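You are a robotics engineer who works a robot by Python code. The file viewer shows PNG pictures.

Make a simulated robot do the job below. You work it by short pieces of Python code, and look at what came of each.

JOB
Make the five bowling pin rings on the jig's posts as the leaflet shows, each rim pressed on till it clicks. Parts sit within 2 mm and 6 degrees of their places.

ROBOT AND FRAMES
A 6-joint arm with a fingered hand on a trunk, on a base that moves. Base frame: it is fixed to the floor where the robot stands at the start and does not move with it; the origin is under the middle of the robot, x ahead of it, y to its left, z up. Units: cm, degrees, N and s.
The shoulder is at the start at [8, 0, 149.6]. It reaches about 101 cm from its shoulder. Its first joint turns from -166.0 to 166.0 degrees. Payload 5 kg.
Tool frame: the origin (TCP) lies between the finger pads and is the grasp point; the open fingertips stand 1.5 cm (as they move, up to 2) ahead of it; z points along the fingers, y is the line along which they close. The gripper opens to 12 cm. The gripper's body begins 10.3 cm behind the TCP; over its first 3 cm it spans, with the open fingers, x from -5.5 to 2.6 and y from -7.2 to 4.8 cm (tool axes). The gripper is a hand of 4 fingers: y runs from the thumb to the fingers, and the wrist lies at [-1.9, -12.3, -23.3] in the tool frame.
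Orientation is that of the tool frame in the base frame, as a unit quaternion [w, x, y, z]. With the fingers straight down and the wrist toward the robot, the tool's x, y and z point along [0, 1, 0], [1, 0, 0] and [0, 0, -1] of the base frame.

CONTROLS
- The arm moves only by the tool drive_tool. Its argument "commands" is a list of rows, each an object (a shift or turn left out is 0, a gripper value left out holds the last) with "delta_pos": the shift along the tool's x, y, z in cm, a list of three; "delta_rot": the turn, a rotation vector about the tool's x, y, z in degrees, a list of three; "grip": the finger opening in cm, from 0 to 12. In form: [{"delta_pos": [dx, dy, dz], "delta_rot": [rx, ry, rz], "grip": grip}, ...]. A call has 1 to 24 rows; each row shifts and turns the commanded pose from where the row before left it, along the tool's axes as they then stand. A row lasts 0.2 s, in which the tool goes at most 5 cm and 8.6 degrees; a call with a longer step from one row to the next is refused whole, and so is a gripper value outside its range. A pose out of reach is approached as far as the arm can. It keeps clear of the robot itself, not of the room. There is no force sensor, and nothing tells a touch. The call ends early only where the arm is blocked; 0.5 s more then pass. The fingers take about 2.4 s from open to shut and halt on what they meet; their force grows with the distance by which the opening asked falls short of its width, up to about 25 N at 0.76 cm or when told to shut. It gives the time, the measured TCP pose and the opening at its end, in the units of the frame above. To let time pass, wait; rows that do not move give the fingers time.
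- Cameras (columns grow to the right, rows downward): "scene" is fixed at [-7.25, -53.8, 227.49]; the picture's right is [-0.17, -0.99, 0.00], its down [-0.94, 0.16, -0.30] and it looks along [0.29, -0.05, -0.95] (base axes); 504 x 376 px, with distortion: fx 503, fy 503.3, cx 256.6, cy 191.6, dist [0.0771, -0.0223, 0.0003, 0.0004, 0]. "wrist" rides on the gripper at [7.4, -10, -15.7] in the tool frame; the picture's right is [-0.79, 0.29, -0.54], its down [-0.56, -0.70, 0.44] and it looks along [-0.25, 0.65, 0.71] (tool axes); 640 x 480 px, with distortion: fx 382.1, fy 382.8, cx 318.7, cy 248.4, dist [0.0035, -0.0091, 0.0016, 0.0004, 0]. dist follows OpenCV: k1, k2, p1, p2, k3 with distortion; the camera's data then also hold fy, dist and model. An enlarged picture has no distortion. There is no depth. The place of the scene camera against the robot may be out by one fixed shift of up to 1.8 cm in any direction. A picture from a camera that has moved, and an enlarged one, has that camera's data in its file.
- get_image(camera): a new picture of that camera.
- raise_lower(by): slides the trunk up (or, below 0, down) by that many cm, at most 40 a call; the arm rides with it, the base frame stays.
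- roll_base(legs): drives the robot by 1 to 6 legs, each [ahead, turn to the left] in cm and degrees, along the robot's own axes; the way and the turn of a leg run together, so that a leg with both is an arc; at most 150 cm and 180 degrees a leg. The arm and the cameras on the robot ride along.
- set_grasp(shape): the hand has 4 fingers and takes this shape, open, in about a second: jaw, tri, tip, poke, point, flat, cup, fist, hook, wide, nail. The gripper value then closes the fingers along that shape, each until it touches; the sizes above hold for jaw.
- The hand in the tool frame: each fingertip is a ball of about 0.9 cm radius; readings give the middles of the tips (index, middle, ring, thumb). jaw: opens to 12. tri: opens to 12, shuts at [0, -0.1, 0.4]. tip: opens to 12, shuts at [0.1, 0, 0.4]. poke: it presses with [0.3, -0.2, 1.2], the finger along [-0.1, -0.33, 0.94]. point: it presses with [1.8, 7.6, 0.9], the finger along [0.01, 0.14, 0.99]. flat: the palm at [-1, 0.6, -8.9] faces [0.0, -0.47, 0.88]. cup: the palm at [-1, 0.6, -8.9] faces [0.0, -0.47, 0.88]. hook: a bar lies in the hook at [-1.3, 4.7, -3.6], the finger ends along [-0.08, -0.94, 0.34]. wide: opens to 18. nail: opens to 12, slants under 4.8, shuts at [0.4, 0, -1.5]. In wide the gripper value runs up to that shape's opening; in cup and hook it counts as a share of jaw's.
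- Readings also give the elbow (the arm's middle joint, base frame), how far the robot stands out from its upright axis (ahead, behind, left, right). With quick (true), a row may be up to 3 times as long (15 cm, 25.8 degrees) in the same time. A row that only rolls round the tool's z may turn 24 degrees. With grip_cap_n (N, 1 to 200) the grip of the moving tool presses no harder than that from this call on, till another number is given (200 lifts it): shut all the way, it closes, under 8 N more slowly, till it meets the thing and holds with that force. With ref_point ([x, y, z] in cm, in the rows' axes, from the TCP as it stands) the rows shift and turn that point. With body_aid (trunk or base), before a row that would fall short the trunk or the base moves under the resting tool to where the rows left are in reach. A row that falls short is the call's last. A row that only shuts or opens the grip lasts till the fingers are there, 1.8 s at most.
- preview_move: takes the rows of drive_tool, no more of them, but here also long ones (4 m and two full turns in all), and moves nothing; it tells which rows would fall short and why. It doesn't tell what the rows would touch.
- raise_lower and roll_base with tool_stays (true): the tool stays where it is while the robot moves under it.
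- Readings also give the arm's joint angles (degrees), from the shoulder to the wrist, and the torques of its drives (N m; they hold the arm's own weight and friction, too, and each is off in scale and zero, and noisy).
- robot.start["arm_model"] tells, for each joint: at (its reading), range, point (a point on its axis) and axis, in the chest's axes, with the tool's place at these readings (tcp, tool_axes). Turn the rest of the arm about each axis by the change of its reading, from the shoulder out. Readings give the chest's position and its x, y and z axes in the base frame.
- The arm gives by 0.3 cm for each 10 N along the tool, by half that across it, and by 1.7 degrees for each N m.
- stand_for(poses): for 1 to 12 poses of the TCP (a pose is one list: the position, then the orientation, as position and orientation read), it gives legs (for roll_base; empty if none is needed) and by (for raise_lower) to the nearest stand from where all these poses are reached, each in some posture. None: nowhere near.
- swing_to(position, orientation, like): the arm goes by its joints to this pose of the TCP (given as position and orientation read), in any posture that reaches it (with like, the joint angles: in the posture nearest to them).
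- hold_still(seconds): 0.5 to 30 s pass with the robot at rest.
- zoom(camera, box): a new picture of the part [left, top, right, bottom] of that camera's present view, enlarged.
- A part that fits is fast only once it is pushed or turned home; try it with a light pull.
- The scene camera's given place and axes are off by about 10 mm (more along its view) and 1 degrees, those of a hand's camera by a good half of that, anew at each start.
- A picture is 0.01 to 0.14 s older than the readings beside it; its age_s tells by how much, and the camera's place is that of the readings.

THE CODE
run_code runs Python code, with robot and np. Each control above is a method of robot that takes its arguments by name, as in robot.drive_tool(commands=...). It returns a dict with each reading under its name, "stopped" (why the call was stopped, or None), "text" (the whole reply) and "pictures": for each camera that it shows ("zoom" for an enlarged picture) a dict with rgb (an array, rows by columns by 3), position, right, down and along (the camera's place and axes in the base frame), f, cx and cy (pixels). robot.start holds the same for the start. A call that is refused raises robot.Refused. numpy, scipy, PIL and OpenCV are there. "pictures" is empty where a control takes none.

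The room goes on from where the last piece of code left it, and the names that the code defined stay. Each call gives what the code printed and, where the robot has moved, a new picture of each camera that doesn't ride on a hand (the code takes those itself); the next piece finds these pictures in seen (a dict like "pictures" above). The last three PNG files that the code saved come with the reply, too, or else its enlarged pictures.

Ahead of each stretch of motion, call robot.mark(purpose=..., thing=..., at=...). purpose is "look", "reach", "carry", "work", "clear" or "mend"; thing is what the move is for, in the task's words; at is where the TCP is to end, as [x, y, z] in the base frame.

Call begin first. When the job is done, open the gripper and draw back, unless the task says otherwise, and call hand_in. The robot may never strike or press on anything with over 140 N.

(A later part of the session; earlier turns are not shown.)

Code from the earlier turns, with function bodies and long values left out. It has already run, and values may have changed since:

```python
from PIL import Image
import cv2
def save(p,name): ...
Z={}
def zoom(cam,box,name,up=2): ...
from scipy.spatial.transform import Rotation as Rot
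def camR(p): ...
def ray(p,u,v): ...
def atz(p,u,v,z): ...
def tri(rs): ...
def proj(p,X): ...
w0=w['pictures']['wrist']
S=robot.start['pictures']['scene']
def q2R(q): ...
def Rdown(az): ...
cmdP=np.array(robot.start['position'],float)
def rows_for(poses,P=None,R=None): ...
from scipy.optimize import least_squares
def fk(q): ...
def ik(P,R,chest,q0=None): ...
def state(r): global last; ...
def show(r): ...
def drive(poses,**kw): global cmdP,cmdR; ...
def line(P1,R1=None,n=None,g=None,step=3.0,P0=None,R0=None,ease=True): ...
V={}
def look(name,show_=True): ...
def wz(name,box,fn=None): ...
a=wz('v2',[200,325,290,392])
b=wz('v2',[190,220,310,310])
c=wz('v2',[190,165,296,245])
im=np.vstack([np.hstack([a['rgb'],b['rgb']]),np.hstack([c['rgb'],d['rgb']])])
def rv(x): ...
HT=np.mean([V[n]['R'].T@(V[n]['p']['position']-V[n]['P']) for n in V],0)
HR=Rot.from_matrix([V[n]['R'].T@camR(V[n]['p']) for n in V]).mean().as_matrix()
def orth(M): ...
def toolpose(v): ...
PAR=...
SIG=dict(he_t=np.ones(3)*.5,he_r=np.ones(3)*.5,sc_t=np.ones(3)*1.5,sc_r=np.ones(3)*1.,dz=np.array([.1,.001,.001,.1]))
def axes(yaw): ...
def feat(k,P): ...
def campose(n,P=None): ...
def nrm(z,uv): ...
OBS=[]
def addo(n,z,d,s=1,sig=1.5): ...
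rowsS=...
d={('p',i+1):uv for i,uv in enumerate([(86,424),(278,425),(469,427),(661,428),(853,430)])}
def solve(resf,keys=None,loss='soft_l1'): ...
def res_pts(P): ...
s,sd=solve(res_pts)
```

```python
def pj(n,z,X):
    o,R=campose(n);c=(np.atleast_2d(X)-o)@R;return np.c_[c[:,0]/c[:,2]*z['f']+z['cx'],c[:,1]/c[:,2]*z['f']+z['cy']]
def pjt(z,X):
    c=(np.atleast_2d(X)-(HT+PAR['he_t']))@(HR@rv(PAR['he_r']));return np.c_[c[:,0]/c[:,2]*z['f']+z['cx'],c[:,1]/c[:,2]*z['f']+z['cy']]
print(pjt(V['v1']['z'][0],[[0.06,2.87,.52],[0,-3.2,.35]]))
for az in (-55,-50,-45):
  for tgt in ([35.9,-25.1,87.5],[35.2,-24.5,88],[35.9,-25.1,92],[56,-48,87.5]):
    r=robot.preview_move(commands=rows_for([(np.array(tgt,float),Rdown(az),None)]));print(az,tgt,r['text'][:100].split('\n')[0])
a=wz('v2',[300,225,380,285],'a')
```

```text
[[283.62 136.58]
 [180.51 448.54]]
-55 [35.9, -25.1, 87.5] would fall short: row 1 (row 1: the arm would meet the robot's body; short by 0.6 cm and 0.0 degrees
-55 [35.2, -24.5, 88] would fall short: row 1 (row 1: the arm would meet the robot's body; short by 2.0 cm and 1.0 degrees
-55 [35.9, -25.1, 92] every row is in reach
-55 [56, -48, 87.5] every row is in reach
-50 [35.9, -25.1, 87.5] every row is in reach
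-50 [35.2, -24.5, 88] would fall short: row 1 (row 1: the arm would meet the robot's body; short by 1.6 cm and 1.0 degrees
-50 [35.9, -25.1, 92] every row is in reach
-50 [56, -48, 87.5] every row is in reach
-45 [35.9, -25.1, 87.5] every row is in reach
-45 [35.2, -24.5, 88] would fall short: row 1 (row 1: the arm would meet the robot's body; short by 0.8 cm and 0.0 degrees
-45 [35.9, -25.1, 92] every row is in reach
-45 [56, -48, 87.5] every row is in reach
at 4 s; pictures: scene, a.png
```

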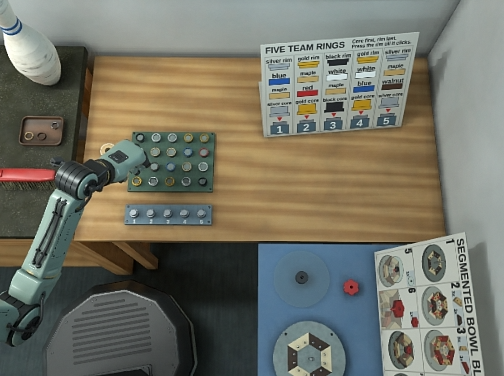

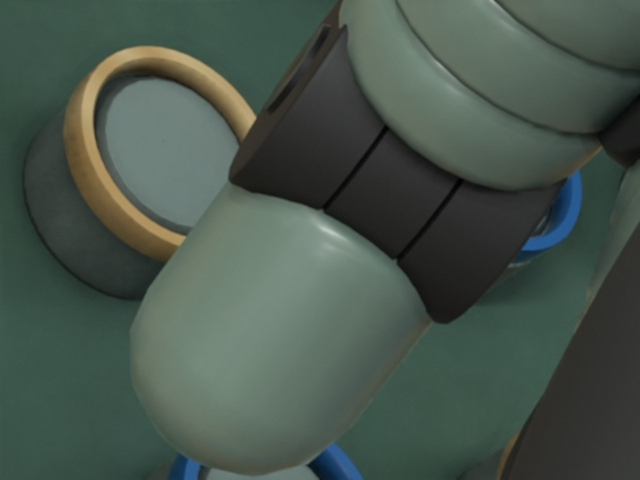

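```python
robot.mark(purpose='reach',thing='silver core',at=[44.6,-31.5,88.0])
r=state(robot.raise_lower(by=4,tool_stays=True));print(r['text']);show(r)
AZ=-50;RD=Rdown(AZ)
c=feat((3,1),PAR);print(c)
r=drive(line([c[0],c[1],92.0],RD,n=4));show(r)
look('v3')
wz('v3',[240,260,400,380],'a');wz('v3',[100,200,320,365],'b')
```

```text
time_s: 5.3
position: [45.05, -27.04, 96.97]
orientation: [-0.001, 0.924, 0.382, 0.002]
width: 4.15
shape: tip
fingertips: [[0.0, 2.94, 0.53], [-1.2, -0.37, -5.64], [-3.3, -0.92, -6.59], [-0.03, -3.1, 0.33]]
joint angles: [36.4, -5.3, 0.0, 114.6, -5.3, -72.7, 8.8]
joint torques: [-0.51, 12.23, 0.96, 10.01, -0.1, 1.15, 0.13]
elbow: [7.98, 0.18, 112.44]
trunk travel left (down, up): [-81.5, 2.5]
robot x, y, heading: [-0.0, -0.07, -0.0]
stands out: [50.2, 29.6, 33.8, 34.0]
chest position: [0.1, -0.02, 153.58]
chest axes: [[1.0, 0.0, 0.0], [0.0, 1.0, 0.0], [0.0, 0.0, 1.0]]
t 5.3 pos [45.05, -27.04, 96.97] err [ 0.05 -0.04 -0.03] roterr [0.02 0.26 0.08] w 4.15 stop None
  tips [[0.0, 2.94, 0.53], [-1.2, -0.37, -5.64], [-3.3, -0.92, -6.59], [-0.03, -3.1, 0.33]] tq [-0.51, 12.23, 0.96, 10.01, -0.1, 1.15, 0.13]
[ 44.65 -31.49  87.64]
t 6.6 pos [44.72, -31.62, 91.98] err [ 0.07 -0.13 -0.02] roterr [ 0.28  0.23 -0.13] w 4.15 stop None
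  tips [[0.0, 2.94, 0.53], [-1.2, -0.37, -5.64], [-3.3, -0.92, -6.59], [-0.03, -3.1, 0.33]] tq [-0.45, 13.2, 0.58, 9.08, -0.24, 1.28, -0.14]
at 7 s; pictures: scene, v3.png, a.png, b.png
```

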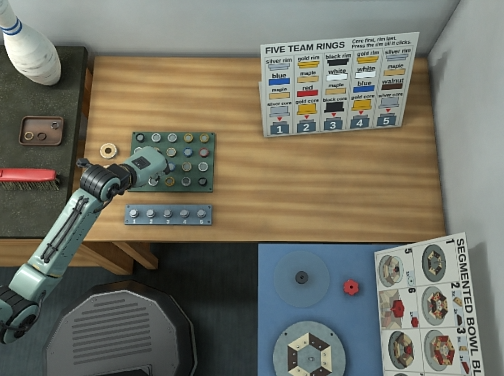

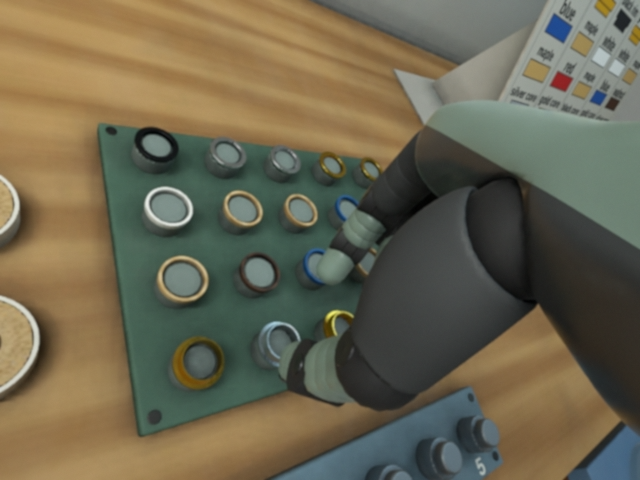

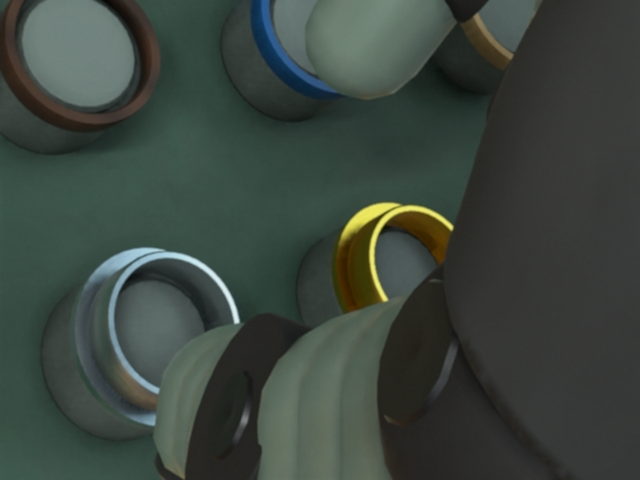

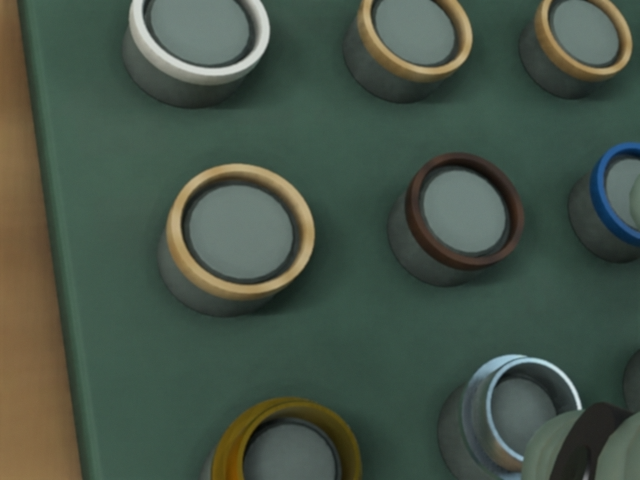

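```python
from scipy.ndimage import map_coordinates,gaussian_filter
def addview(n):
    PAR['t_'+n]=np.zeros(3);PAR['r_'+n]=np.zeros(3);SIG['t_'+n]=np.ones(3)*.05;SIG['r_'+n]=np.ones(3)*.1
def P2(cam,z,X):
    c=(np.atleast_2d(X)-cam[0])@cam[1];return np.c_[c[:,0]/c[:,2]*z['f']+z['cx'],c[:,1]/c[:,2]*z['f']+z['cy']]
def BP(cam,z,uv,h):
    d=np.c_[nrm(z,uv),np.ones(len(np.atleast_2d(uv)))]@cam[1].T
    return cam[0]+d*((h-cam[0][2])/d[:,2])[:,None]
def circ(C,r,n=120,a0=0,a1=360):
    a=np.radians(np.linspace(a0,a1,n,endpoint=False));return np.array(C)+r*np.c_[np.cos(a),np.sin(a),0*a]
def edge_pts(cam,z,C,r,w,pol,n=120,thr=2.0):
    g=gaussian_filter(z['rgb'].astype(float),(1,1,0))
    rs=np.arange(r-w,r+w+1e-9,0.004);out=[]
    for a in np.linspace(0,2*np.pi,n,endpoint=False):
        X=np.array(C)+rs[:,None]*np.array([np.cos(a),np.sin(a),0]);uv=P2(cam,z,X)
        if uv.min()<2 or uv[:,0].max()>g.shape[1]-3 or uv[:,1].max()>g.shape[0]-3: continue
        pr=np.array([map_coordinates(g[...,c],[uv[:,1],uv[:,0]],order=1) for c in range(3)])
        d=np.gradient(gaussian_filter(pr,(0,1.5)),axis=1)/(np.linalg.norm(uv[1]-uv[0]))
        sc=np.linalg.norm(d,axis=0)/1.73 if pol==0 else pol*d.mean(0)
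        for i in range(1,len(sc)-1):
            if sc[i]>thr and sc[i]>=sc[i-1] and sc[i]>sc[i+1]:
                f=.5*(sc[i-1]-sc[i+1])/(sc[i-1]-2*sc[i]+sc[i+1]);out.append(np.r_[uv[i]+f*(uv[i+1]-uv[i]),sc[i],a])
    return np.array(out).reshape(-1,4)
rng=np.random.default_rng(0)
def fitcirc(xy,r0,dr,tol=.008,it=400,fixr=False):
    best=None
    if len(xy)<8: return None
    for _ in range(it):
        p=xy[rng.choice(len(xy),3,replace=False)]
        A=2*(p[1:]-p[0]);b=(p[1:]**2).sum(1)-(p[0]**2).sum()
        if abs(np.linalg.det(A))<1e-3: continue
        c=np.linalg.solve(A,b);r=np.linalg.norm(p[0]-c)
        if abs(r-r0)>dr: continue
        m=np.abs(np.linalg.norm(xy-c,axis=1)-r)<tol
        if best is None or m.sum()>best[0]: best=(m.sum(),c,r,m)
    if best is None: return None
    _,c,r,m=best
    for _ in range(3):
        s=least_squares(lambda x:np.linalg.norm(xy[m]-x[:2],axis=1)-(r0 if fixr else x[2]),np.r_[c,r]);c,r=s.x[:2],(r0 if fixr else s.x[2])
        m=np.abs(np.linalg.norm(xy-c,axis=1)-r)<tol*1.5
        if m.sum()<5: return None
    return c,r,m
def meas(cam,z,C,r,w=.25,pol=-1,dr=.08,tol=.008,thr=2.,fixr=False):
    e=edge_pts(cam,z,C,r,w,pol,thr=thr)
    if len(e)<8: return None
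    xy=BP(cam,z,e[:,:2],C[2])[:,:2];f=fitcirc(xy,r,dr,tol,it=1500,fixr=fixr)
    if f is None: return None
    return dict(C=np.r_[f[0],C[2]],r=f[1],n=int(f[2].sum()),uv=e[f[2],:2])
def zoomat(n,X,half=2.0,cam=None):
    cam=campose(n) if cam is None else cam
    p=dict(V[n]['p']) if n!='S' else dict(S);p['position']=cam[0];p['right'],p['down'],p['along']=cam[1].T
    uv=proj(p,X)[0];H,W=p['rgb'].shape[:2]
    if not(5<uv[0]<W-5 and 5<uv[1]<H-5): return None
    h=max(half*p['f']/((np.array(X)-cam[0])@cam[1][:,2]),H/12);w=h*W/H
    l=min(max(uv[0]-w,0),W-2*w);t=min(max(uv[1]-h,0),H-2*h)
    return robot.zoom(camera='wrist' if n!='S' else 'scene',box=[float(l),float(t),float(l+2*w),float(t+2*h)])['pictures']['zoom']
def draw(z,cam,circles=(),pts=()):
    im=z['rgb'].copy()
    for C,r,col in circles:
        cv2.polylines(im,[np.round(P2(cam,z,circ(C,r))*16).astype(np.int32)],True,col,1,cv2.LINE_AA,4)
    for uv in pts: cv2.circle(im,(int(uv[0]*16),int(uv[1]*16)),24,(255,0,255),-1,cv2.LINE_AA,4)
    return im
def sheet(ims,name,cols=4,sc=.5):
    ims=[cv2.resize(i,None,fx=sc,fy=sc,interpolation=cv2.INTER_AREA) for i in ims]
    while len(ims)%cols: ims.append(np.zeros_like(ims[0]))
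    Image.fromarray(np.vstack([np.hstack(ims[i:i+cols]) for i in range(0,len(ims),cols)])).save(name+'.png')
addview('v3')
RAD={0:.76,1:.9,2:.9,3:.78,'p':.8,'s':.32}
def rkey(k): return 's' if isinstance(k,str) else k[0]
cam=campose('v3');ims=[];ZS={}
for k in [(0,0),(0,1),(0,2),(0,3),(0,4),(1,0),(1,1),(1,2),(2,0),(2,1),(3,0),(3,1),'sTL','sBL',('p',4),('p',5),'jTR','jBR']:
    X=feat(k,PAR);z=zoomat('v3',X);ZS['v3',k]=z
    m=meas(cam,z,X,RAD[rkey(k)],w=.28,pol=0 if rkey(k)=='s' else -1,dr=.1,thr=1.)
    print(k,m and (m['C']-X,round(m['r'],3),m['n']))
    ims.append(draw(z,cam,[],m['uv'] if m else []))
sheet(ims,'a',5,.45)
```

```text
(0, 0) (array([-0.08, -0.  ,  0.  ]), np.float64(0.823), 97)
(0, 1) (array([-0.05, -0.01,  0.  ]), np.float64(0.822), 120)
(0, 2) (array([-0.03, -0.03,  0.  ]), np.float64(0.821), 99)
(0, 3) (array([-0.01, -0.07,  0.  ]), np.float64(0.826), 88)
(0, 4) (array([ 0.01, -0.12,  0.  ]), np.float64(0.827), 81)
(1, 0) (array([-0.09,  0.01,  0.  ]), np.float64(0.961), 120)
(1, 1) (array([-0.08,  0.  ,  0.  ]), np.float64(0.964), 120)
(1, 2) (array([-0.06, -0.01,  0.  ]), np.float64(0.963), 120)
(2, 0) (array([-0.1 ,  0.01,  0.  ]), np.float64(0.958), 120)
(2, 1) (array([-0.09,  0.01,  0.  ]), np.float64(0.961), 120)
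(3, 0) (array([-0.11,  0.05,  0.  ]), np.float64(0.81), 96)
(3, 1) (array([-0.1 ,  0.09,  0.  ]), np.float64(0.815), 55)
sTL (array([-0.12,  0.  ,  0.  ]), np.float64(0.337), 115)
sBL (array([-0.08, -0.02,  0.  ]), np.float64(0.347), 120)
('p', 4) (array([-0.05, -0.14,  0.  ]), np.float64(0.866), 90)
('p', 5) (array([-0.02, -0.17,  0.  ]), np.float64(0.839), 85)
jTR (array([-0.03, -0.05,  0.  ]), np.float64(0.336), 91)
jBR (array([-0.02, -0.04,  0.  ]), np.float64(0.338), 99)
at 7 s; pictures: a.png
```

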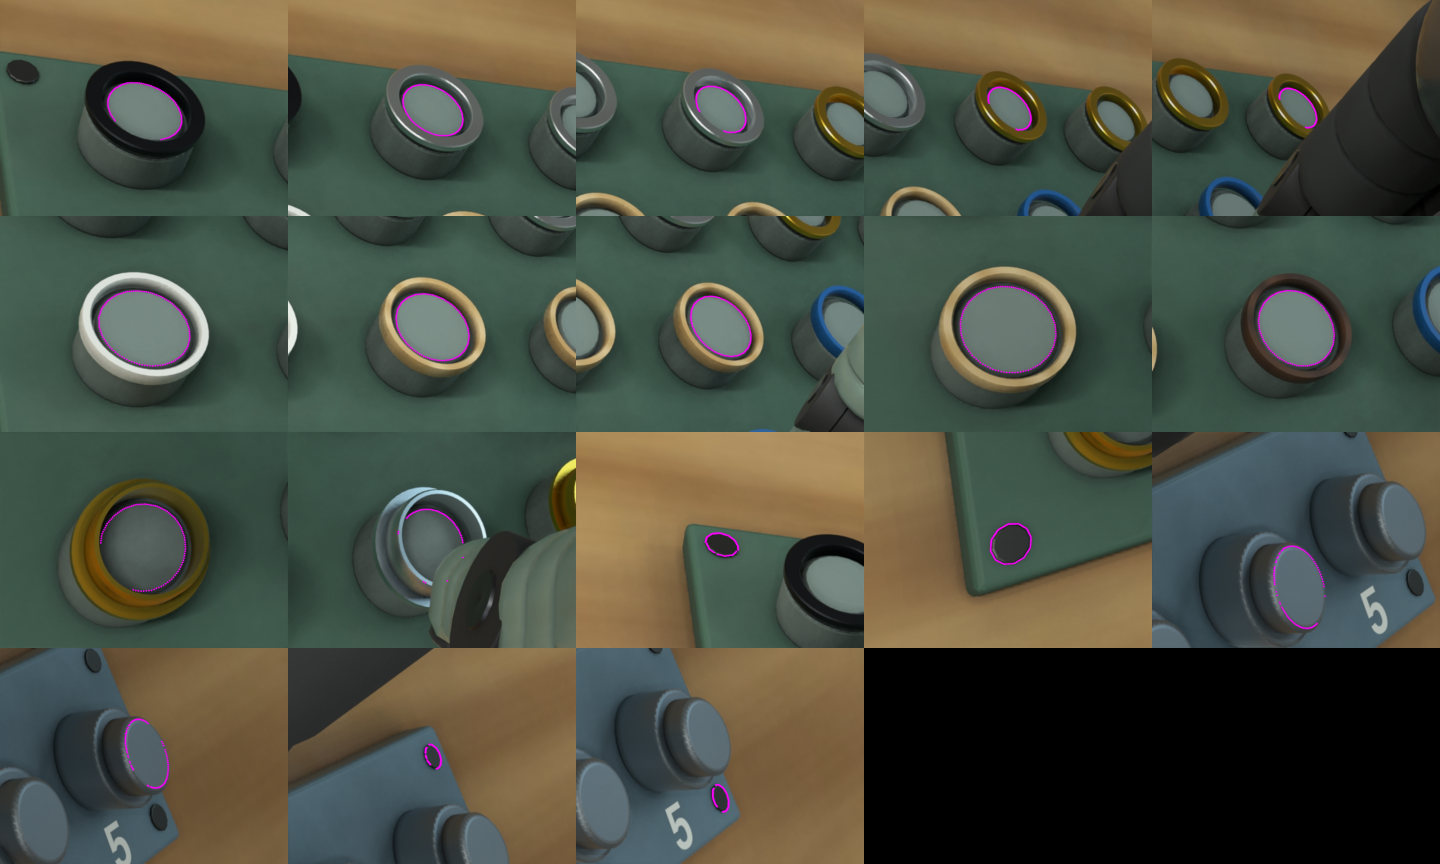

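```python
RAD={0:.82,1:.96,2:.96,3:.82,'p':.85,'s':.34}
PAR['rad']=np.array([.82,.96,.82]);RI={0:0,1:1,2:1,3:2}
MO=[]
def addm(n,z,k,m,cam,sig=.006):
    c=(m['C']-cam[0])@cam[1]
    MO.append((n,k,c[:2]/c[2],m['r']/c[2],sig/c[2]*(1 if n!='S' else 1.5)))
def meas_feat(n,z,k,minn=70):
    cam=campose(n);X=feat(k,PAR);uv=P2(cam,z,X)[0]
    if not(0<uv[0]<z['rgb'].shape[1] and 0<uv[1]<z['rgb'].shape[0]): return
    tol=max(.008,.35*np.linalg.norm(X-cam[0])/z['f'])
    m=meas(cam,z,X,RAD[rkey(k)],w=.2,pol=1 if rkey(k)=='s' else -1,dr=.04,thr=1.,tol=tol)
    if m and m['n']>=minn and np.linalg.norm(m['C']-X)<.3:
        addm(n,z,k,m,cam,sig={'s':.012,'p':.02}.get(rkey(k),.006 if m['n']>100 else .012));return m
allk=[(i,j) for i in range(4) for j in range(5)]+[('p',i) for i in range(1,6)]+['sTL','sTR','sBL','sBR','jTL','jTR','jBL','jBR']
for (n,k),z in ZS.items(): meas_feat(n,z,k)
for n in('v1','v2'):
    done=set()
    for z in sorted(V[n]['z'],key=lambda z:-z['f']):
        for k in allk:
            if k not in done and meas_feat(n,z,k,85): done.add(k)
    print(n,done)
done=set()
for z in (Z['trayA'],Z['jigA']):
    for k in allk:
        if k not in done and meas_feat('S',z,k,70): done.add(k)
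print('S',done)
# index fingertip ball seen from the wrist camera
zt=V['v2']['z'][-1]
def ballfit(z,pts):
    d=np.c_[nrm(z,np.array(pts)),np.ones(len(pts))];d/=np.linalg.norm(d,axis=1)[:,None]
    a=np.linalg.lstsq(d,np.ones(len(d)),rcond=None)[0];na=np.linalg.norm(a);return a/na,np.sqrt(1-1/na**2)
bd,bs=ballfit(zt,[(140,305),(130,345),(135,395),(155,433),(183,455),(215,470),(258,475),(303,466),(338,440)])
print('ball',bd,0.9/bs, np.linalg.norm(np.array([.06,2.87,.52])-HT-PAR['he_t']))
def res_m(P):
    cp={n:campose(n,P) for n in set(o[0] for o in MO)};o=[]
    for n,k,xy,rr,sg in MO:
        c=(feat(k,P)-cp[n][0])@cp[n][1];o+=list((c[:2]/c[2]-xy)/sg)
        if rkey(k) in RI and n!='S': o.append((P['rad'][RI[k[0]]]/c[2]-rr)/sg)
    o+=[(P[k][2]-P['sTL'][2])/.01 for k in('sTR','sBL','sBR')]+[(P[k][2]-P['jTR'][2])/.01 for k in('jTL','jBL','jBR')]
    return np.array(o)
s,sd=solve(res_m)
for k in PAR: print(k,np.round(PAR[k],3).tolist(),sd[k])
print(np.sqrt(np.mean(res_m(PAR)**2)),np.abs(res_m(PAR)).max())
print('ball in tool',HT+PAR['he_t']+HR@rv(PAR['he_r'])@bd*0.9/bs)
```

```text
v1 {(1, 2), (2, 1), (2, 0), 'sTL', (1, 4), (1, 0), (1, 3)}
v2 {(0, 1), (1, 2), 'sBL', (2, 1), (0, 0), (1, 1), (0, 3), (2, 0), 'sTL', ('p', 5), (3, 0), (0, 2), ('p', 4), (2, 2), (1, 0)}
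S {(3, 4), (3, 1), 'sBR', ('p', 2), 'jTR', ('p', 5), (0, 2), (2, 2), (1, 0), 'sTR', (1, 3), 'jTL', (3, 0), ('p', 1), (3, 3), ('p', 4), (0, 1), (2, 4), (1, 2), (0, 4), (2, 1), 'jBR', (3, 2), ('p', 3), (0, 0), (1, 1), (0, 3), (2, 0), 'sTL', (1, 4), (2, 3), 'sBL', 'jBL'}
ball [0.03 0.05 1.  ] 22.69966341330305 21.87690258970281
he_t [-0.655, -0.309, 0.014] [0.2  0.19 0.48]
he_r [-0.298, -0.413, 0.319] [0.22 0.18 0.28]
sc_t [0.236, -0.506, 0.168] [0.49 0.51 0.79]
sc_r [0.144, -0.314, -0.973] [0.13 0.14 0.36]
tray [58.94, -28.911, 87.454, -9.103] [0.28 0.29 0.52 0.38]
pitch [4.825, 4.624] [0.03 0.03]
jig [35.692, -25.186, 88.335, -9.024] [0.22 0.21 0.51 0.39]
jp [4.827] [0.03]
sTL [61.192, -27.043, 86.057] [0.28 0.29 0.52]
sTR [57.413, -50.451, 86.057] [0.38 0.36 0.52]
sBL [43.713, -24.232, 86.057] [0.22 0.22 0.52]
sBR [39.957, -47.658, 86.057] [0.34 0.32 0.52]
jTL [38.249, -23.461, 86.266] [0.21 0.21 0.52]
jTR [34.508, -46.688, 86.266] [0.33 0.31 0.52]
jBL [33.884, -22.759, 86.266] [0.21 0.2  0.52]
jBR [30.165, -46.001, 86.266] [0.33 0.3  0.52]
dz [0.002, 0.0, -0.0, -0.016] [0.01 0.   0.   0.02]
t_v1 [0.014, -0.012, 0.003] [0.05 0.05 0.04]
r_v1 [-0.042, 0.029, 0.047] [0.08 0.07 0.06]
t_v2 [-0.027, -0.003, -0.013] [0.04 0.04 0.03]
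r_v2 [0.022, -0.019, -0.077] [0.07 0.07 0.06]
t_v3 [0.013, 0.016, 0.01] [0.04 0.04 0.04]
r_v3 [0.031, 0.013, 0.033] [0.07 0.07 0.06]
rad [0.822, 0.964, 0.82] [0.01 0.01 0.01]
0.44006532674928883 2.3081861143983615
ball in tool [-0.13  3.72  0.88]
at 7 s; pictures: none, as the robot has not moved
```

```python
T,R=V['v3']['tp'];T=T+PAR['t_v3'];R=R@rv(PAR['r_v3'])
zs=zoomat('S',T,6);cam=campose('S')
tipsW=T+np.array([[.06,2.87,.52],[0,-3.2,.35]])@R.T
print(P2(cam,zs,tipsW))
im=draw(zs,cam,[(t,.9,(255,0,0)) for t in tipsW]);Image.fromarray(cv2.resize(im,None,fx=2,fy=2,interpolation=cv2.INTER_CUBIC)).save('a.png')
```

```text
[[294.55 148.42]
 [204.7  238.64]]
at 7 s; pictures: a.png
```

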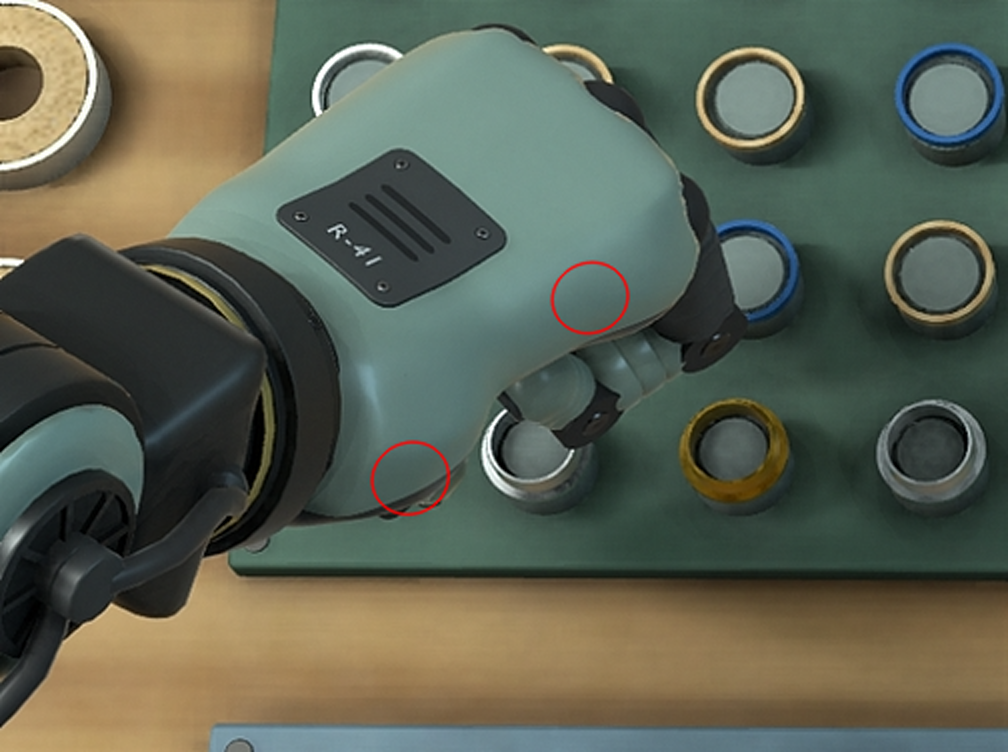

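```python
BO=[(bd,np.array([.06,2.87,.52]),.08)]
def res_b(P):
    o=[]
    for d,X,sg in BO:
        c=(X-HT-P['he_t'])@(HR@rv(P['he_r']));o+=list((c[:2]-d[:2]/d[2]*c[2])/sg)
    return np.array(o)
res_all=lambda P:np.r_[res_m(P),res_b(P)]
s,sd=solve(res_all)
for k in ['he_t','he_r','tray','pitch','jig','jp','rad']: print(k,np.round(PAR[k],3).tolist(),sd[k])
print(res_b(PAR),'ball in tool',HT+PAR['he_t']+HR@rv(PAR['he_r'])@bd*0.9/bs)
cam=campose('v3')
ims=[]
for k in [(3,0),(2,0),(0,1),('p',4)]:
    X=feat(k,PAR);z=ZS['v3',k];ims.append(z['rgb'])
sheet(ims,'a',2,1.)
Image.fromarray(cv2.resize(w0['rgb'][170:260,305:425],None,fx=8,fy=8,interpolation=cv2.INTER_CUBIC)).save('b.png')
print(pjt(dict(f=w0['f']*8,cx=(w0['cx']-305+.5)*8-.5,cy=(w0['cy']-170+.5)*8-.5),robot.start['fingertips']))
```

```text
he_t [-0.756, -0.412, 0.463] [0.1  0.17 0.21]
he_r [-0.405, -0.328, 0.464] [0.15 0.13 0.18]
tray [58.739, -28.952, 87.032, -9.304] [0.15 0.23 0.31 0.24]
pitch [4.82, 4.619] [0.03 0.03]
jig [35.53, -25.15, 87.911, -9.225] [0.09 0.2  0.3  0.25]
jp [4.822] [0.03]
rad [0.822, 0.963, 0.819] [0.01 0.01 0.01]
[-0.06  0.32] ball in tool [-0.28  3.59  1.33]
[[ 272.61  369.19]
 [ 484.74  521.37]
 [ 736.77  645.65]
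 [-272.39 2266.99]]
at 7 s; pictures: a.png, b.png
```

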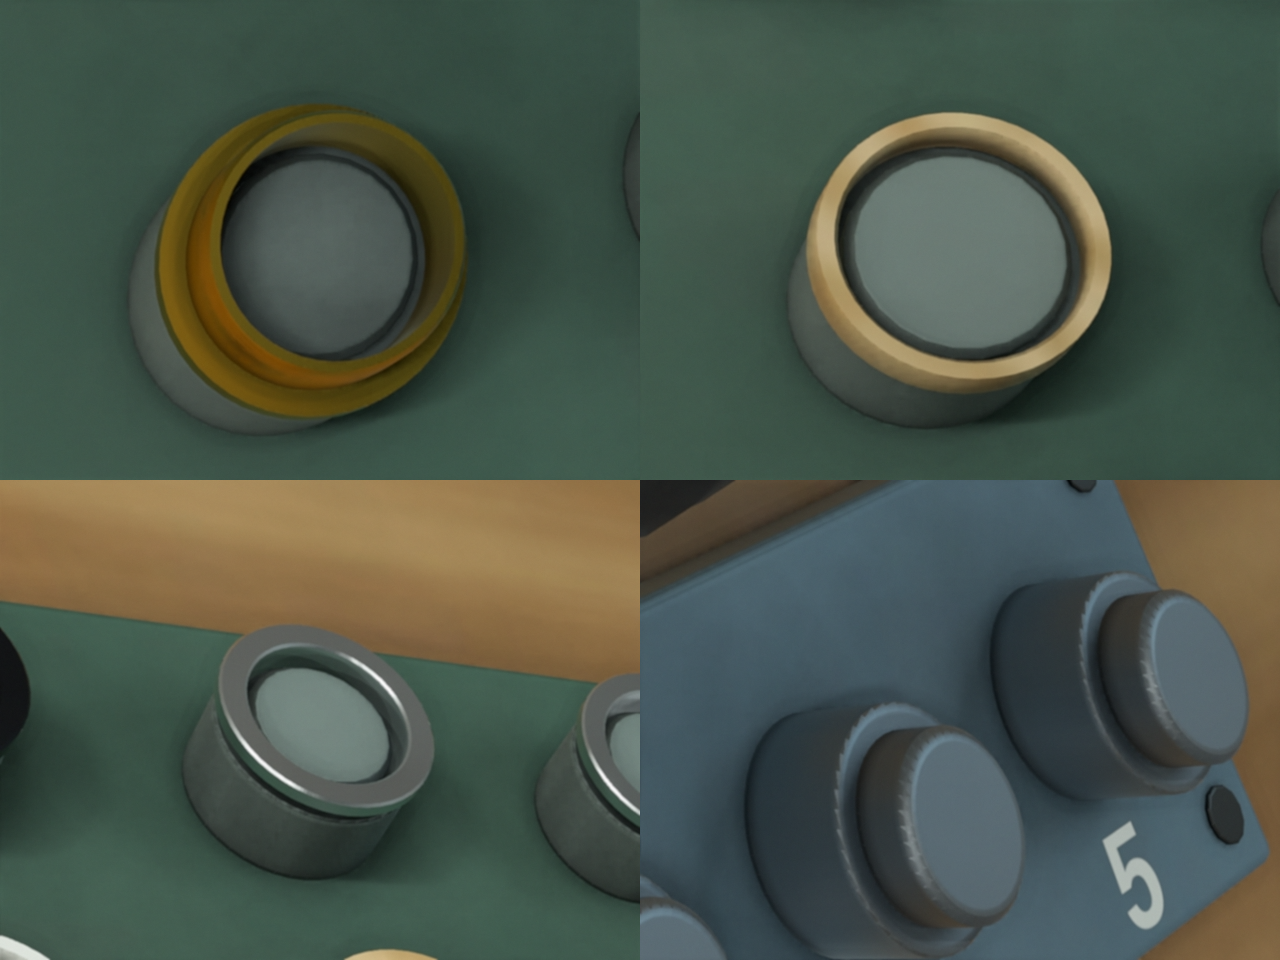

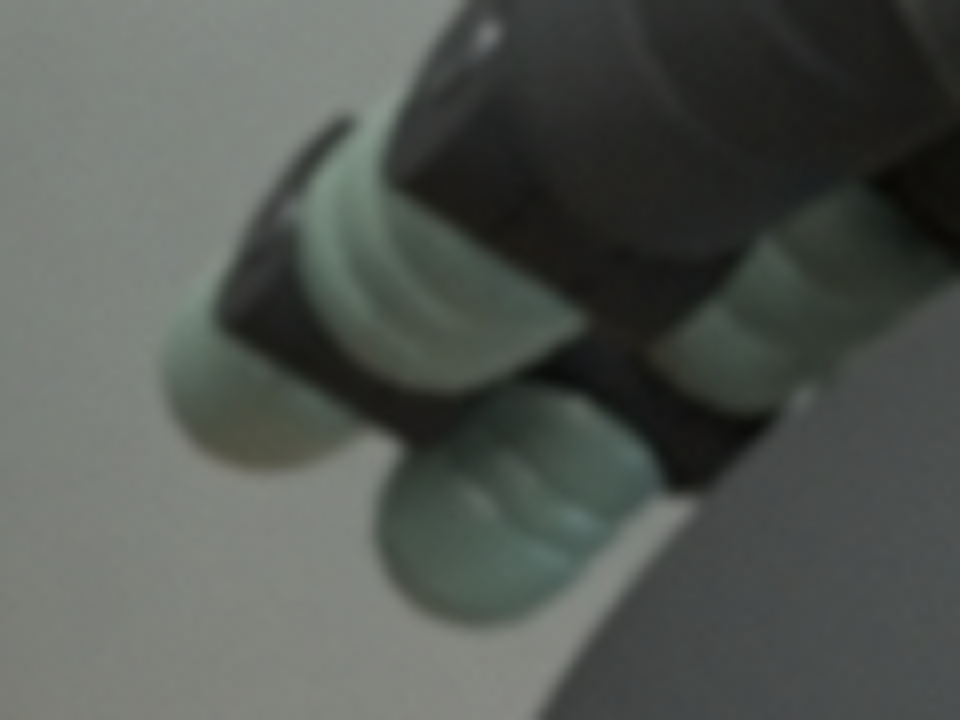

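```python
zf=dict(f=w0['f']*8,cx=(w0['cx']-305+.5)*8-.5,cy=(w0['cy']-170+.5)*8-.5)
for uv,X in (((270,362),robot.start['fingertips'][0]),((482,522),robot.start['fingertips'][1])):
    BO.append((np.r_[nrm(zf,uv)[0],1],np.array(X),.08))
s,sd=solve(res_all)
for k in ['he_t','he_r','tray','pitch','jig','jp','rad']: print(k,np.round(PAR[k],3).tolist(),sd[k])
cam=campose('v3')
def fit_zr(cam,z,C,pts,x0=(0,1.1),free=False):
    def f(x):
        X=BP(cam,z,np.array(pts,float),C[2]+x[0]);return np.linalg.norm(X[:,:2]-C[:2],axis=1)-x[1]
    s=least_squares(f,x0);return np.round(s.x,3).tolist(),np.round(s.fun,3).tolist()
z=ZS['v3',(3,0)];C=feat((3,0),PAR)
for nm,p in dict(top_out=[(209,240),(340,113),(465,243),(335,372)],top_in=[(221,240),(340,124),(454,243),(335,361)],fl_top=[(160,255),(312,105),(310,413)],fl_bot=[(155,265),(305,418),(201,373)],sl_bot=[(188,255),(318,389),(222,346)],ped=[(130,298),(265,434),(170,395)]).items(): print('core',nm,fit_zr(cam,z,C,p))
def big(z,name,box=(120,80,520,440),k=3):
    im=z['rgb'][box[1]:box[3],box[0]:box[2]];im=np.clip(im.astype(float)*1.4,0,255).astype(np.uint8)
    Image.fromarray(cv2.resize(im,None,fx=k,fy=k,interpolation=cv2.INTER_CUBIC)).save(name+'.png')
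big(ZS['v3',(2,0)],'a');big(ZS['v3',(0,1)],'b');big(ZS['v3',(1,0)],'c')
```

```text
he_t [-0.774, -0.399, 0.481] [0.09 0.17 0.16]
he_r [-0.423, -0.314, 0.483] [0.13 0.12 0.17]
tray [58.732, -28.986, 87.007, -9.333] [0.14 0.21 0.26 0.21]
pitch [4.821, 4.62] [0.03 0.02]
jig [35.519, -25.171, 87.887, -9.255] [0.08 0.19 0.26 0.23]
jp [4.823] [0.03]
rad [0.822, 0.964, 0.819] [0.01 0.01 0.01]
core top_out ([0.614, 1.079], [0.0, -0.007, 0.006, 0.001])
core top_in ([0.605, 0.985], [-0.004, -0.007, 0.005, 0.006])
core fl_top ([0.009, 1.308], [0.009, 0.001, -0.011])
core fl_bot ([-0.019, 1.338], [0.011, -0.005, -0.006])
core sl_bot ([0.203, 1.14], [-0.0, 0.0, 0.0])
core ped ([-1.266, 1.257], [-0.002, 0.001, 0.001])
at 7 s; pictures: a.png, b.png, c.png
```

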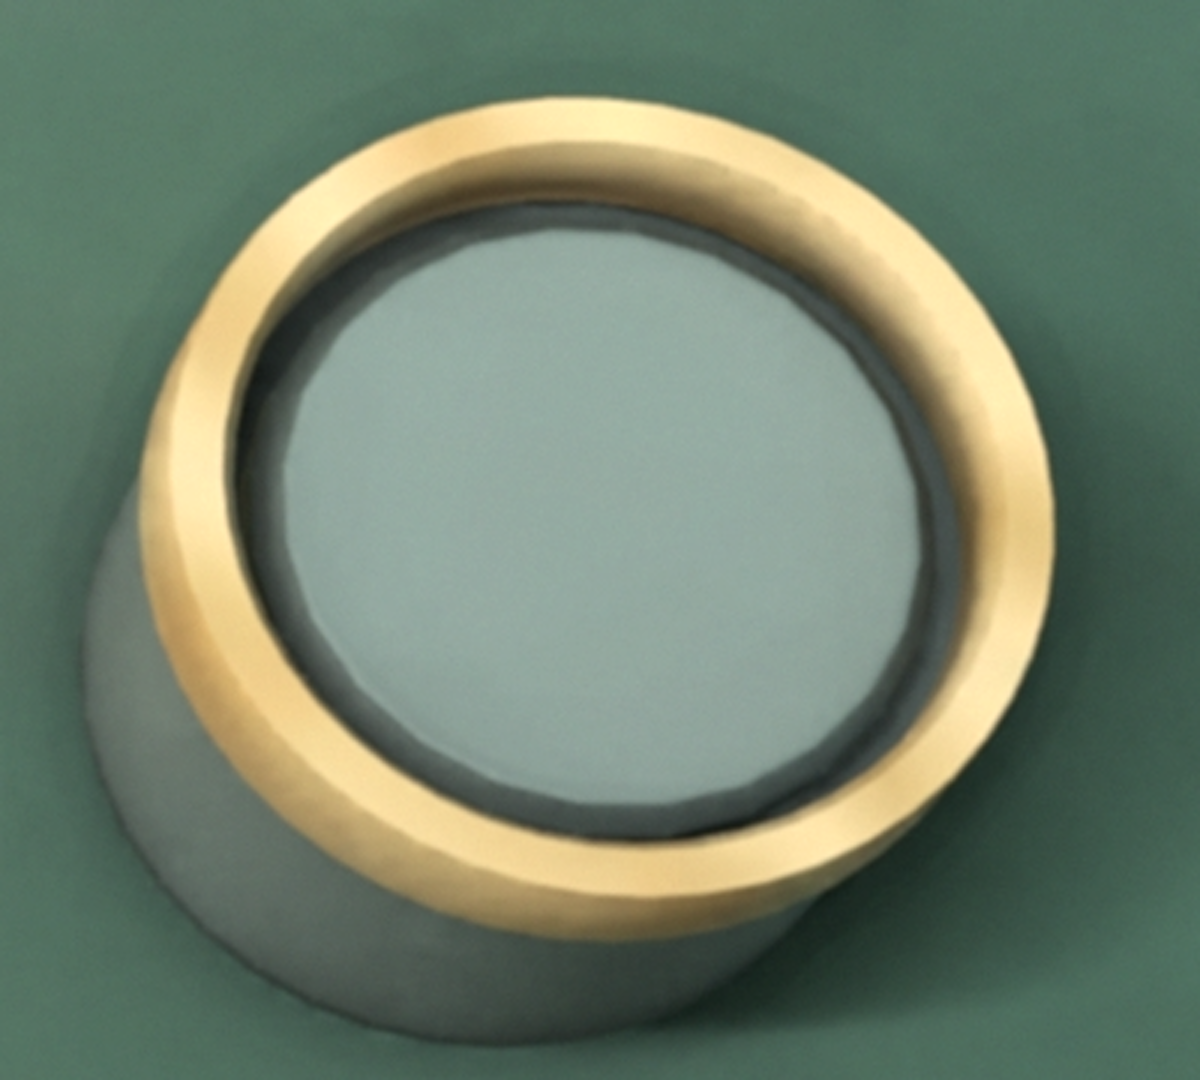

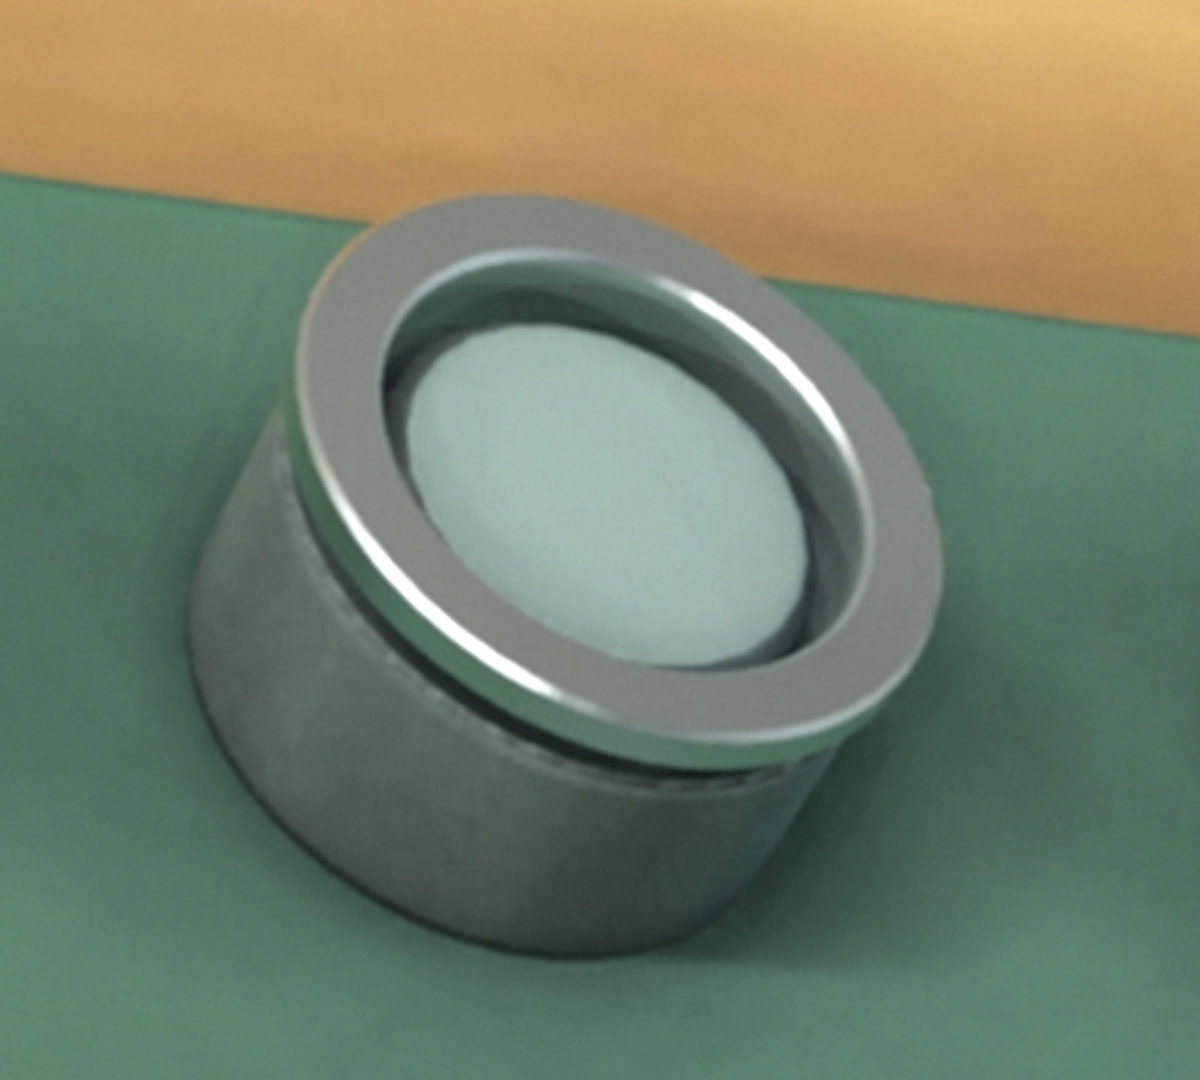

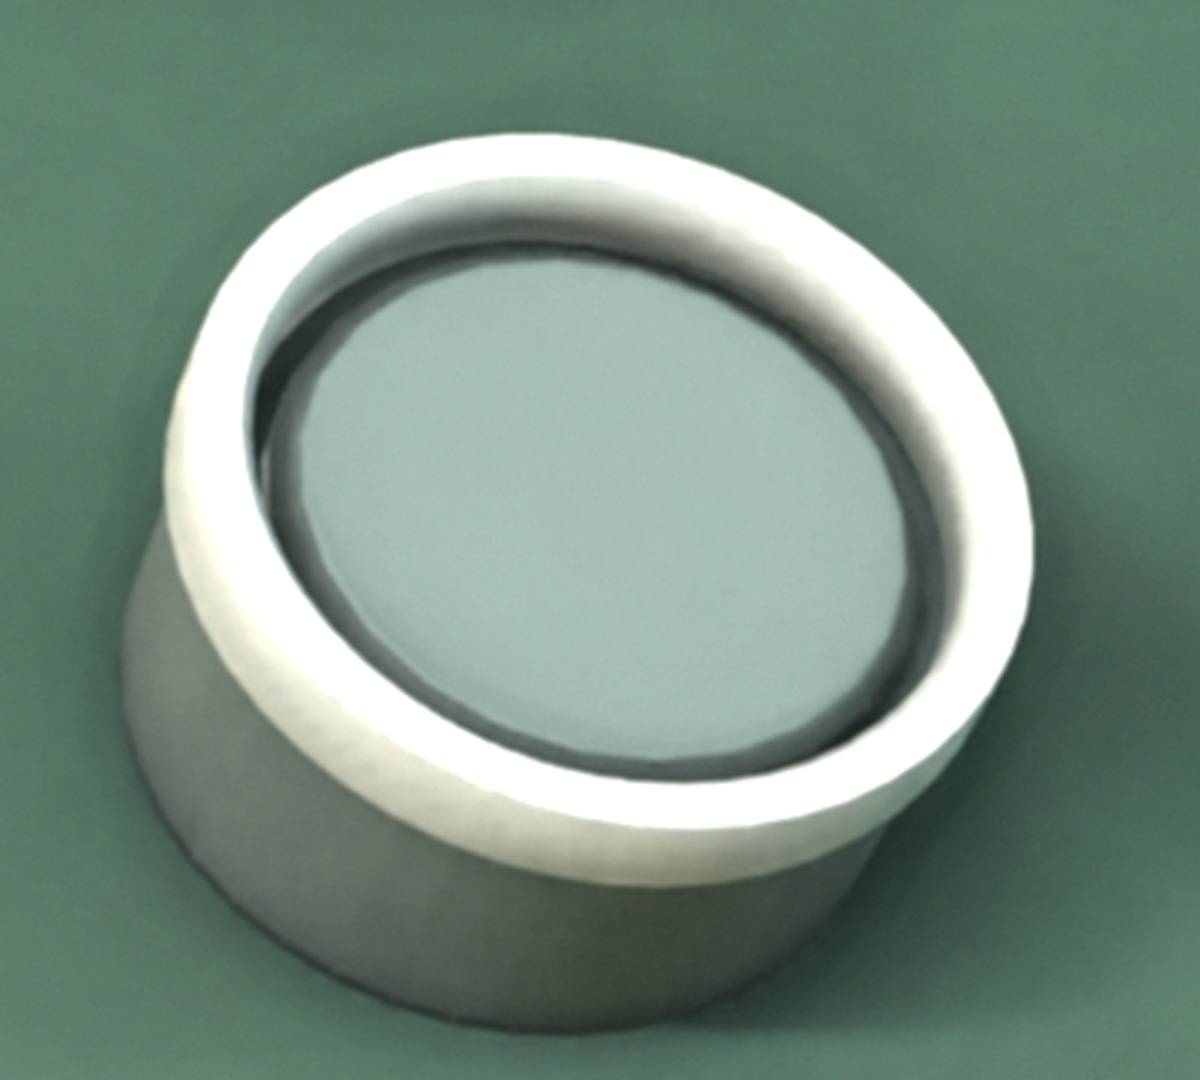

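```python
def ub(p): return [((u+.5)/3-.5+120,(v+.5)/3-.5+80) for u,v in p]
for k,dd in {(2,0):dict(top_out=[(171,470),(580,96),(1055,530),(640,896)],top_in=[(224,460),(585,141),(1003,530),(640,842)],bot_out=[(139,505),(615,940),(290,800)],ped=[(82,660),(505,1045),(200,920)]),
 (1,0):dict(top_out=[(535,132),(1034,545),(680,828),(300,640)],top_in=[(245,420),(550,177),(680,781)],bot_out=[(165,480),(660,886),(300,740)],ped=[(122,665),(560,1032),(240,920)]),
 (0,1):dict(top_out=[(297,360),(520,193),(943,570),(720,741)],top_in=[(380,380),(545,250),(874,520),(710,670)],bot_out=[(715,769),(400,630),(295,440)],ped=[(188,620),(575,958),(300,850)])}.items():
    for nm,p in dd.items(): print(k,nm,fit_zr(cam,ZS['v3',k],feat(k,PAR),ub(p)))
C=feat(('p',4),PAR);z=ZS['v3',('p',4)]
for nm,p in dict(top=[(272,325),(310,259),(371,350),(335,432)],topsil=[(384,355),(340,446),(370,300)],peg_bot=[(220,325),(250,405),(240,265)],sh=[(198,310),(250,224),(225,410)],bot=[(107,325),(150,240),(150,440)]).items(): print('post',nm,fit_zr(cam,z,C,p))
```

```text
(2, 0) top_out ([0.211, 1.327], [-0.002, -0.0, 0.001, 0.002])
(2, 0) top_in ([0.215, 1.167], [0.01, 0.003, -0.006, -0.007])
(2, 0) bot_out ([0.033, 1.385], [-0.007, 0.02, -0.013])
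(2, 0) ped ([-1.345, 1.257], [-0.002, 0.007, -0.005])
(1, 0) top_out ([0.229, 1.321], [-0.003, 0.005, 0.025, -0.027])
(1, 0) top_in ([0.201, 1.16], [0.005, -0.002, -0.004])
(1, 0) bot_out ([-0.158, 1.336], [-0.001, 0.011, -0.01])
(1, 0) ped ([-1.437, 1.232], [0.001, -0.015, 0.014])
(0, 1) top_out ([0.192, 1.322], [-0.004, -0.006, 0.01, 0.0])
(0, 1) top_in ([0.23, 1.012], [-0.007, -0.007, 0.011, 0.002])
(0, 1) bot_out ([-0.062, 1.256], [0.016, -0.009, -0.007])
(0, 1) ped ([-1.44, 1.224], [0.003, -0.009, 0.006])
post top ([-0.066, 0.792], [-0.033, 0.027, -0.031, 0.037])
post topsil ([-0.052, 0.958], [-0.014, -0.001, 0.015])
post peg_bot ([-0.663, 0.88], [0.029, -0.047, 0.018])
post sh ([-0.657, 1.214], [0.03, 0.003, -0.033])
post bot ([-2.093, 1.168], [0.022, 0.013, -0.036])
at 7 s; pictures: none, as the robot has not moved
```

```python
def truepose(n):
    T,R=V[n]['tp'];return T+PAR['t_'+n],R@rv(PAR['r_'+n])
def localize(n,keys=None,verbose=True,maxn=9):
    addview(n);cam=campose(n);cnt=[]
    p=dict(V[n]['p']);p['position']=cam[0];p['right'],p['down'],p['along']=cam[1].T
    for k in (keys or allk):
        X=feat(k,PAR);uv=proj(p,X)[0]
        if ((X-cam[0])@cam[1])[2]<5 or not(12<uv[0]<628 and 12<uv[1]<468): continue
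        if cv2.pointPolygonTest(HAND,(float(uv[0]),float(uv[1])),True)>-6: continue
        if k[0]=='p' and k in BUSY: continue
        z=zoomat(n,X);ZS[n,k]=z
        m=meas_feat(n,z,k,75)
        if m: cnt.append(k)
    def rf(P):
        c0=campose(n,P);o=[]
        for nn,k,xy,rr,sg in MO:
            if nn!=n: continue
            c=(feat(k,P)-c0[0])@c0[1];o+=list((c[:2]/c[2]-xy)/sg)
        return np.array(o)
    if cnt: solve(rf,['t_'+n,'r_'+n])
    T,R=truepose(n)
    if verbose: print(n,len(cnt),'feats rms',round(float(np.sqrt(np.mean(rf(PAR)**2))),2) if cnt else None,'true-cmd',T-V[n]['cP'],'rot vs RD',np.degrees(Rot.from_matrix(RD.T@R).as_rotvec()),'true-read',PAR['t_'+n])
    return T,R
HAND=np.array([[640,120],[470,100],[430,122],[385,175],[350,215],[315,270],[330,290],[355,280],[345,335],[290,345],[275,375],[300,395],[380,412],[420,395],[530,305],[640,430]],np.float32)
BUSY=set()
T,R=truepose('v3');print('true-cmd',T-cmdP,np.degrees(Rot.from_matrix(RD.T@R).as_rotvec()))
PIN=np.array([0.03,-0.1,0.44])
C=feat((3,1),PAR);tgt=C+[0,0,0.15]-R@PIN
r=drive(line(cmdP+tgt-T,n=4));show(r)
look('v4');T,R=localize('v4');print('core in tool',R.T@(C-T))
z=zoomat('v4',C,3.2);save(z,'a')if False else save(z,'a.png')
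```

```text
true-cmd [ 0.08 -0.13 -0.01] [ 0.23  0.27 -0.13]
t 7.8 pos [44.41, -31.8, 87.57] err [ 0.17 -0.34 -0.02] roterr [ 0.22  0.08 -0.13] w 4.15 stop None
  tips [[0.0, 2.94, 0.53], [-1.2, -0.37, -5.64], [-3.3, -0.92, -6.59], [-0.03, -3.1, 0.33]] tq [0.04, 13.55, 0.68, 10.41, -0.05, 1.24, 0.04]
v4 15 feats rms 0.76 true-cmd [ 0.16 -0.27  0.02] rot vs RD [ 0.15  0.15 -0.13] true-read [-0.02  0.07  0.04]
core in tool [ 0.06 -0.26  0.62]
at 8 s; pictures: scene, v4.png, a.png
```

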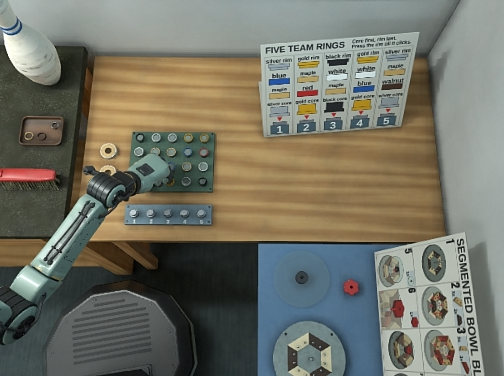

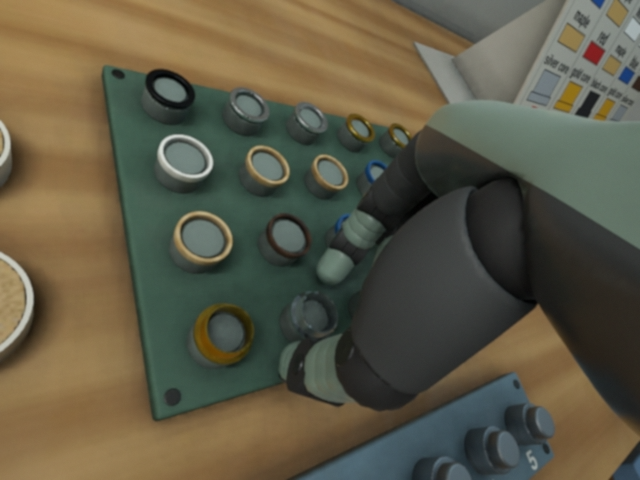

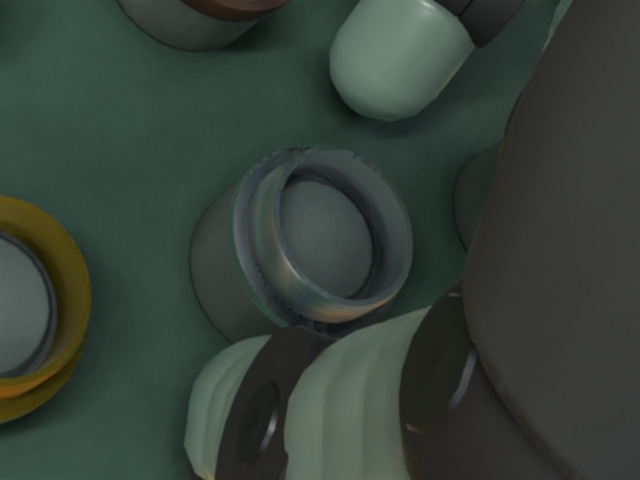

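```python
s,sd=solve(res_all)
for k in ['he_t','he_r','tray','pitch','jig','jp','rad']: print(k,np.round(PAR[k],3).tolist(),sd[k])
T,R=truepose('v4');C=feat((3,1),PAR);print('core in tool',R.T@(C-T))
tgt=C+[0,0,0.15]-R@PIN;print(tgt-T)
P1=cmdP+tgt-T
r=drive([(P1,RD,3.4),(P1,RD,0.0)],grip_cap_n=8);show(r)
look('v5');T,R=localize('v5');print('peg in tool',R.T@(C-T))
z=zoomat('v5',C,3.2);save(z,'a.png')
```

```text
he_t [-0.787, -0.387, 0.518] [0.08 0.15 0.15]
he_r [-0.386, -0.289, 0.455] [0.12 0.11 0.16]
tray [58.794, -29.063, 86.893, -9.288] [0.12 0.18 0.21 0.2 ]
pitch [4.838, 4.635] [0.02 0.02]
jig [35.501, -25.256, 87.79, -9.211] [0.08 0.17 0.21 0.21]
jp [4.838] [0.02]
rad [0.824, 0.966, 0.821] [0.   0.   0.01]
core in tool [ 0.02 -0.19  0.7 ]
[-0.06  0.07 -0.11]
t 9.0 pos [44.32, -31.54, 87.68] err [ 0.15 -0.15  0.2 ] roterr [ 0.07  0.15 -0.13] w 1.96 stop None
  tips [[0.25, 1.66, 0.55], [-1.2, -0.37, -5.64], [-3.3, -0.92, -6.59], [-0.03, -2.74, 0.34]] tq [-0.67, 10.76, 0.04, 8.07, 0.09, 0.36, -0.04]
v5 16 feats rms 0.69 true-cmd [ 0.14 -0.27  0.08] rot vs RD [-0.08  0.21 -0.14] true-read [-0.01 -0.12 -0.11]
peg in tool [ 0.03 -0.07  0.68]
at 9 s; pictures: scene, v5.png, a.png
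```

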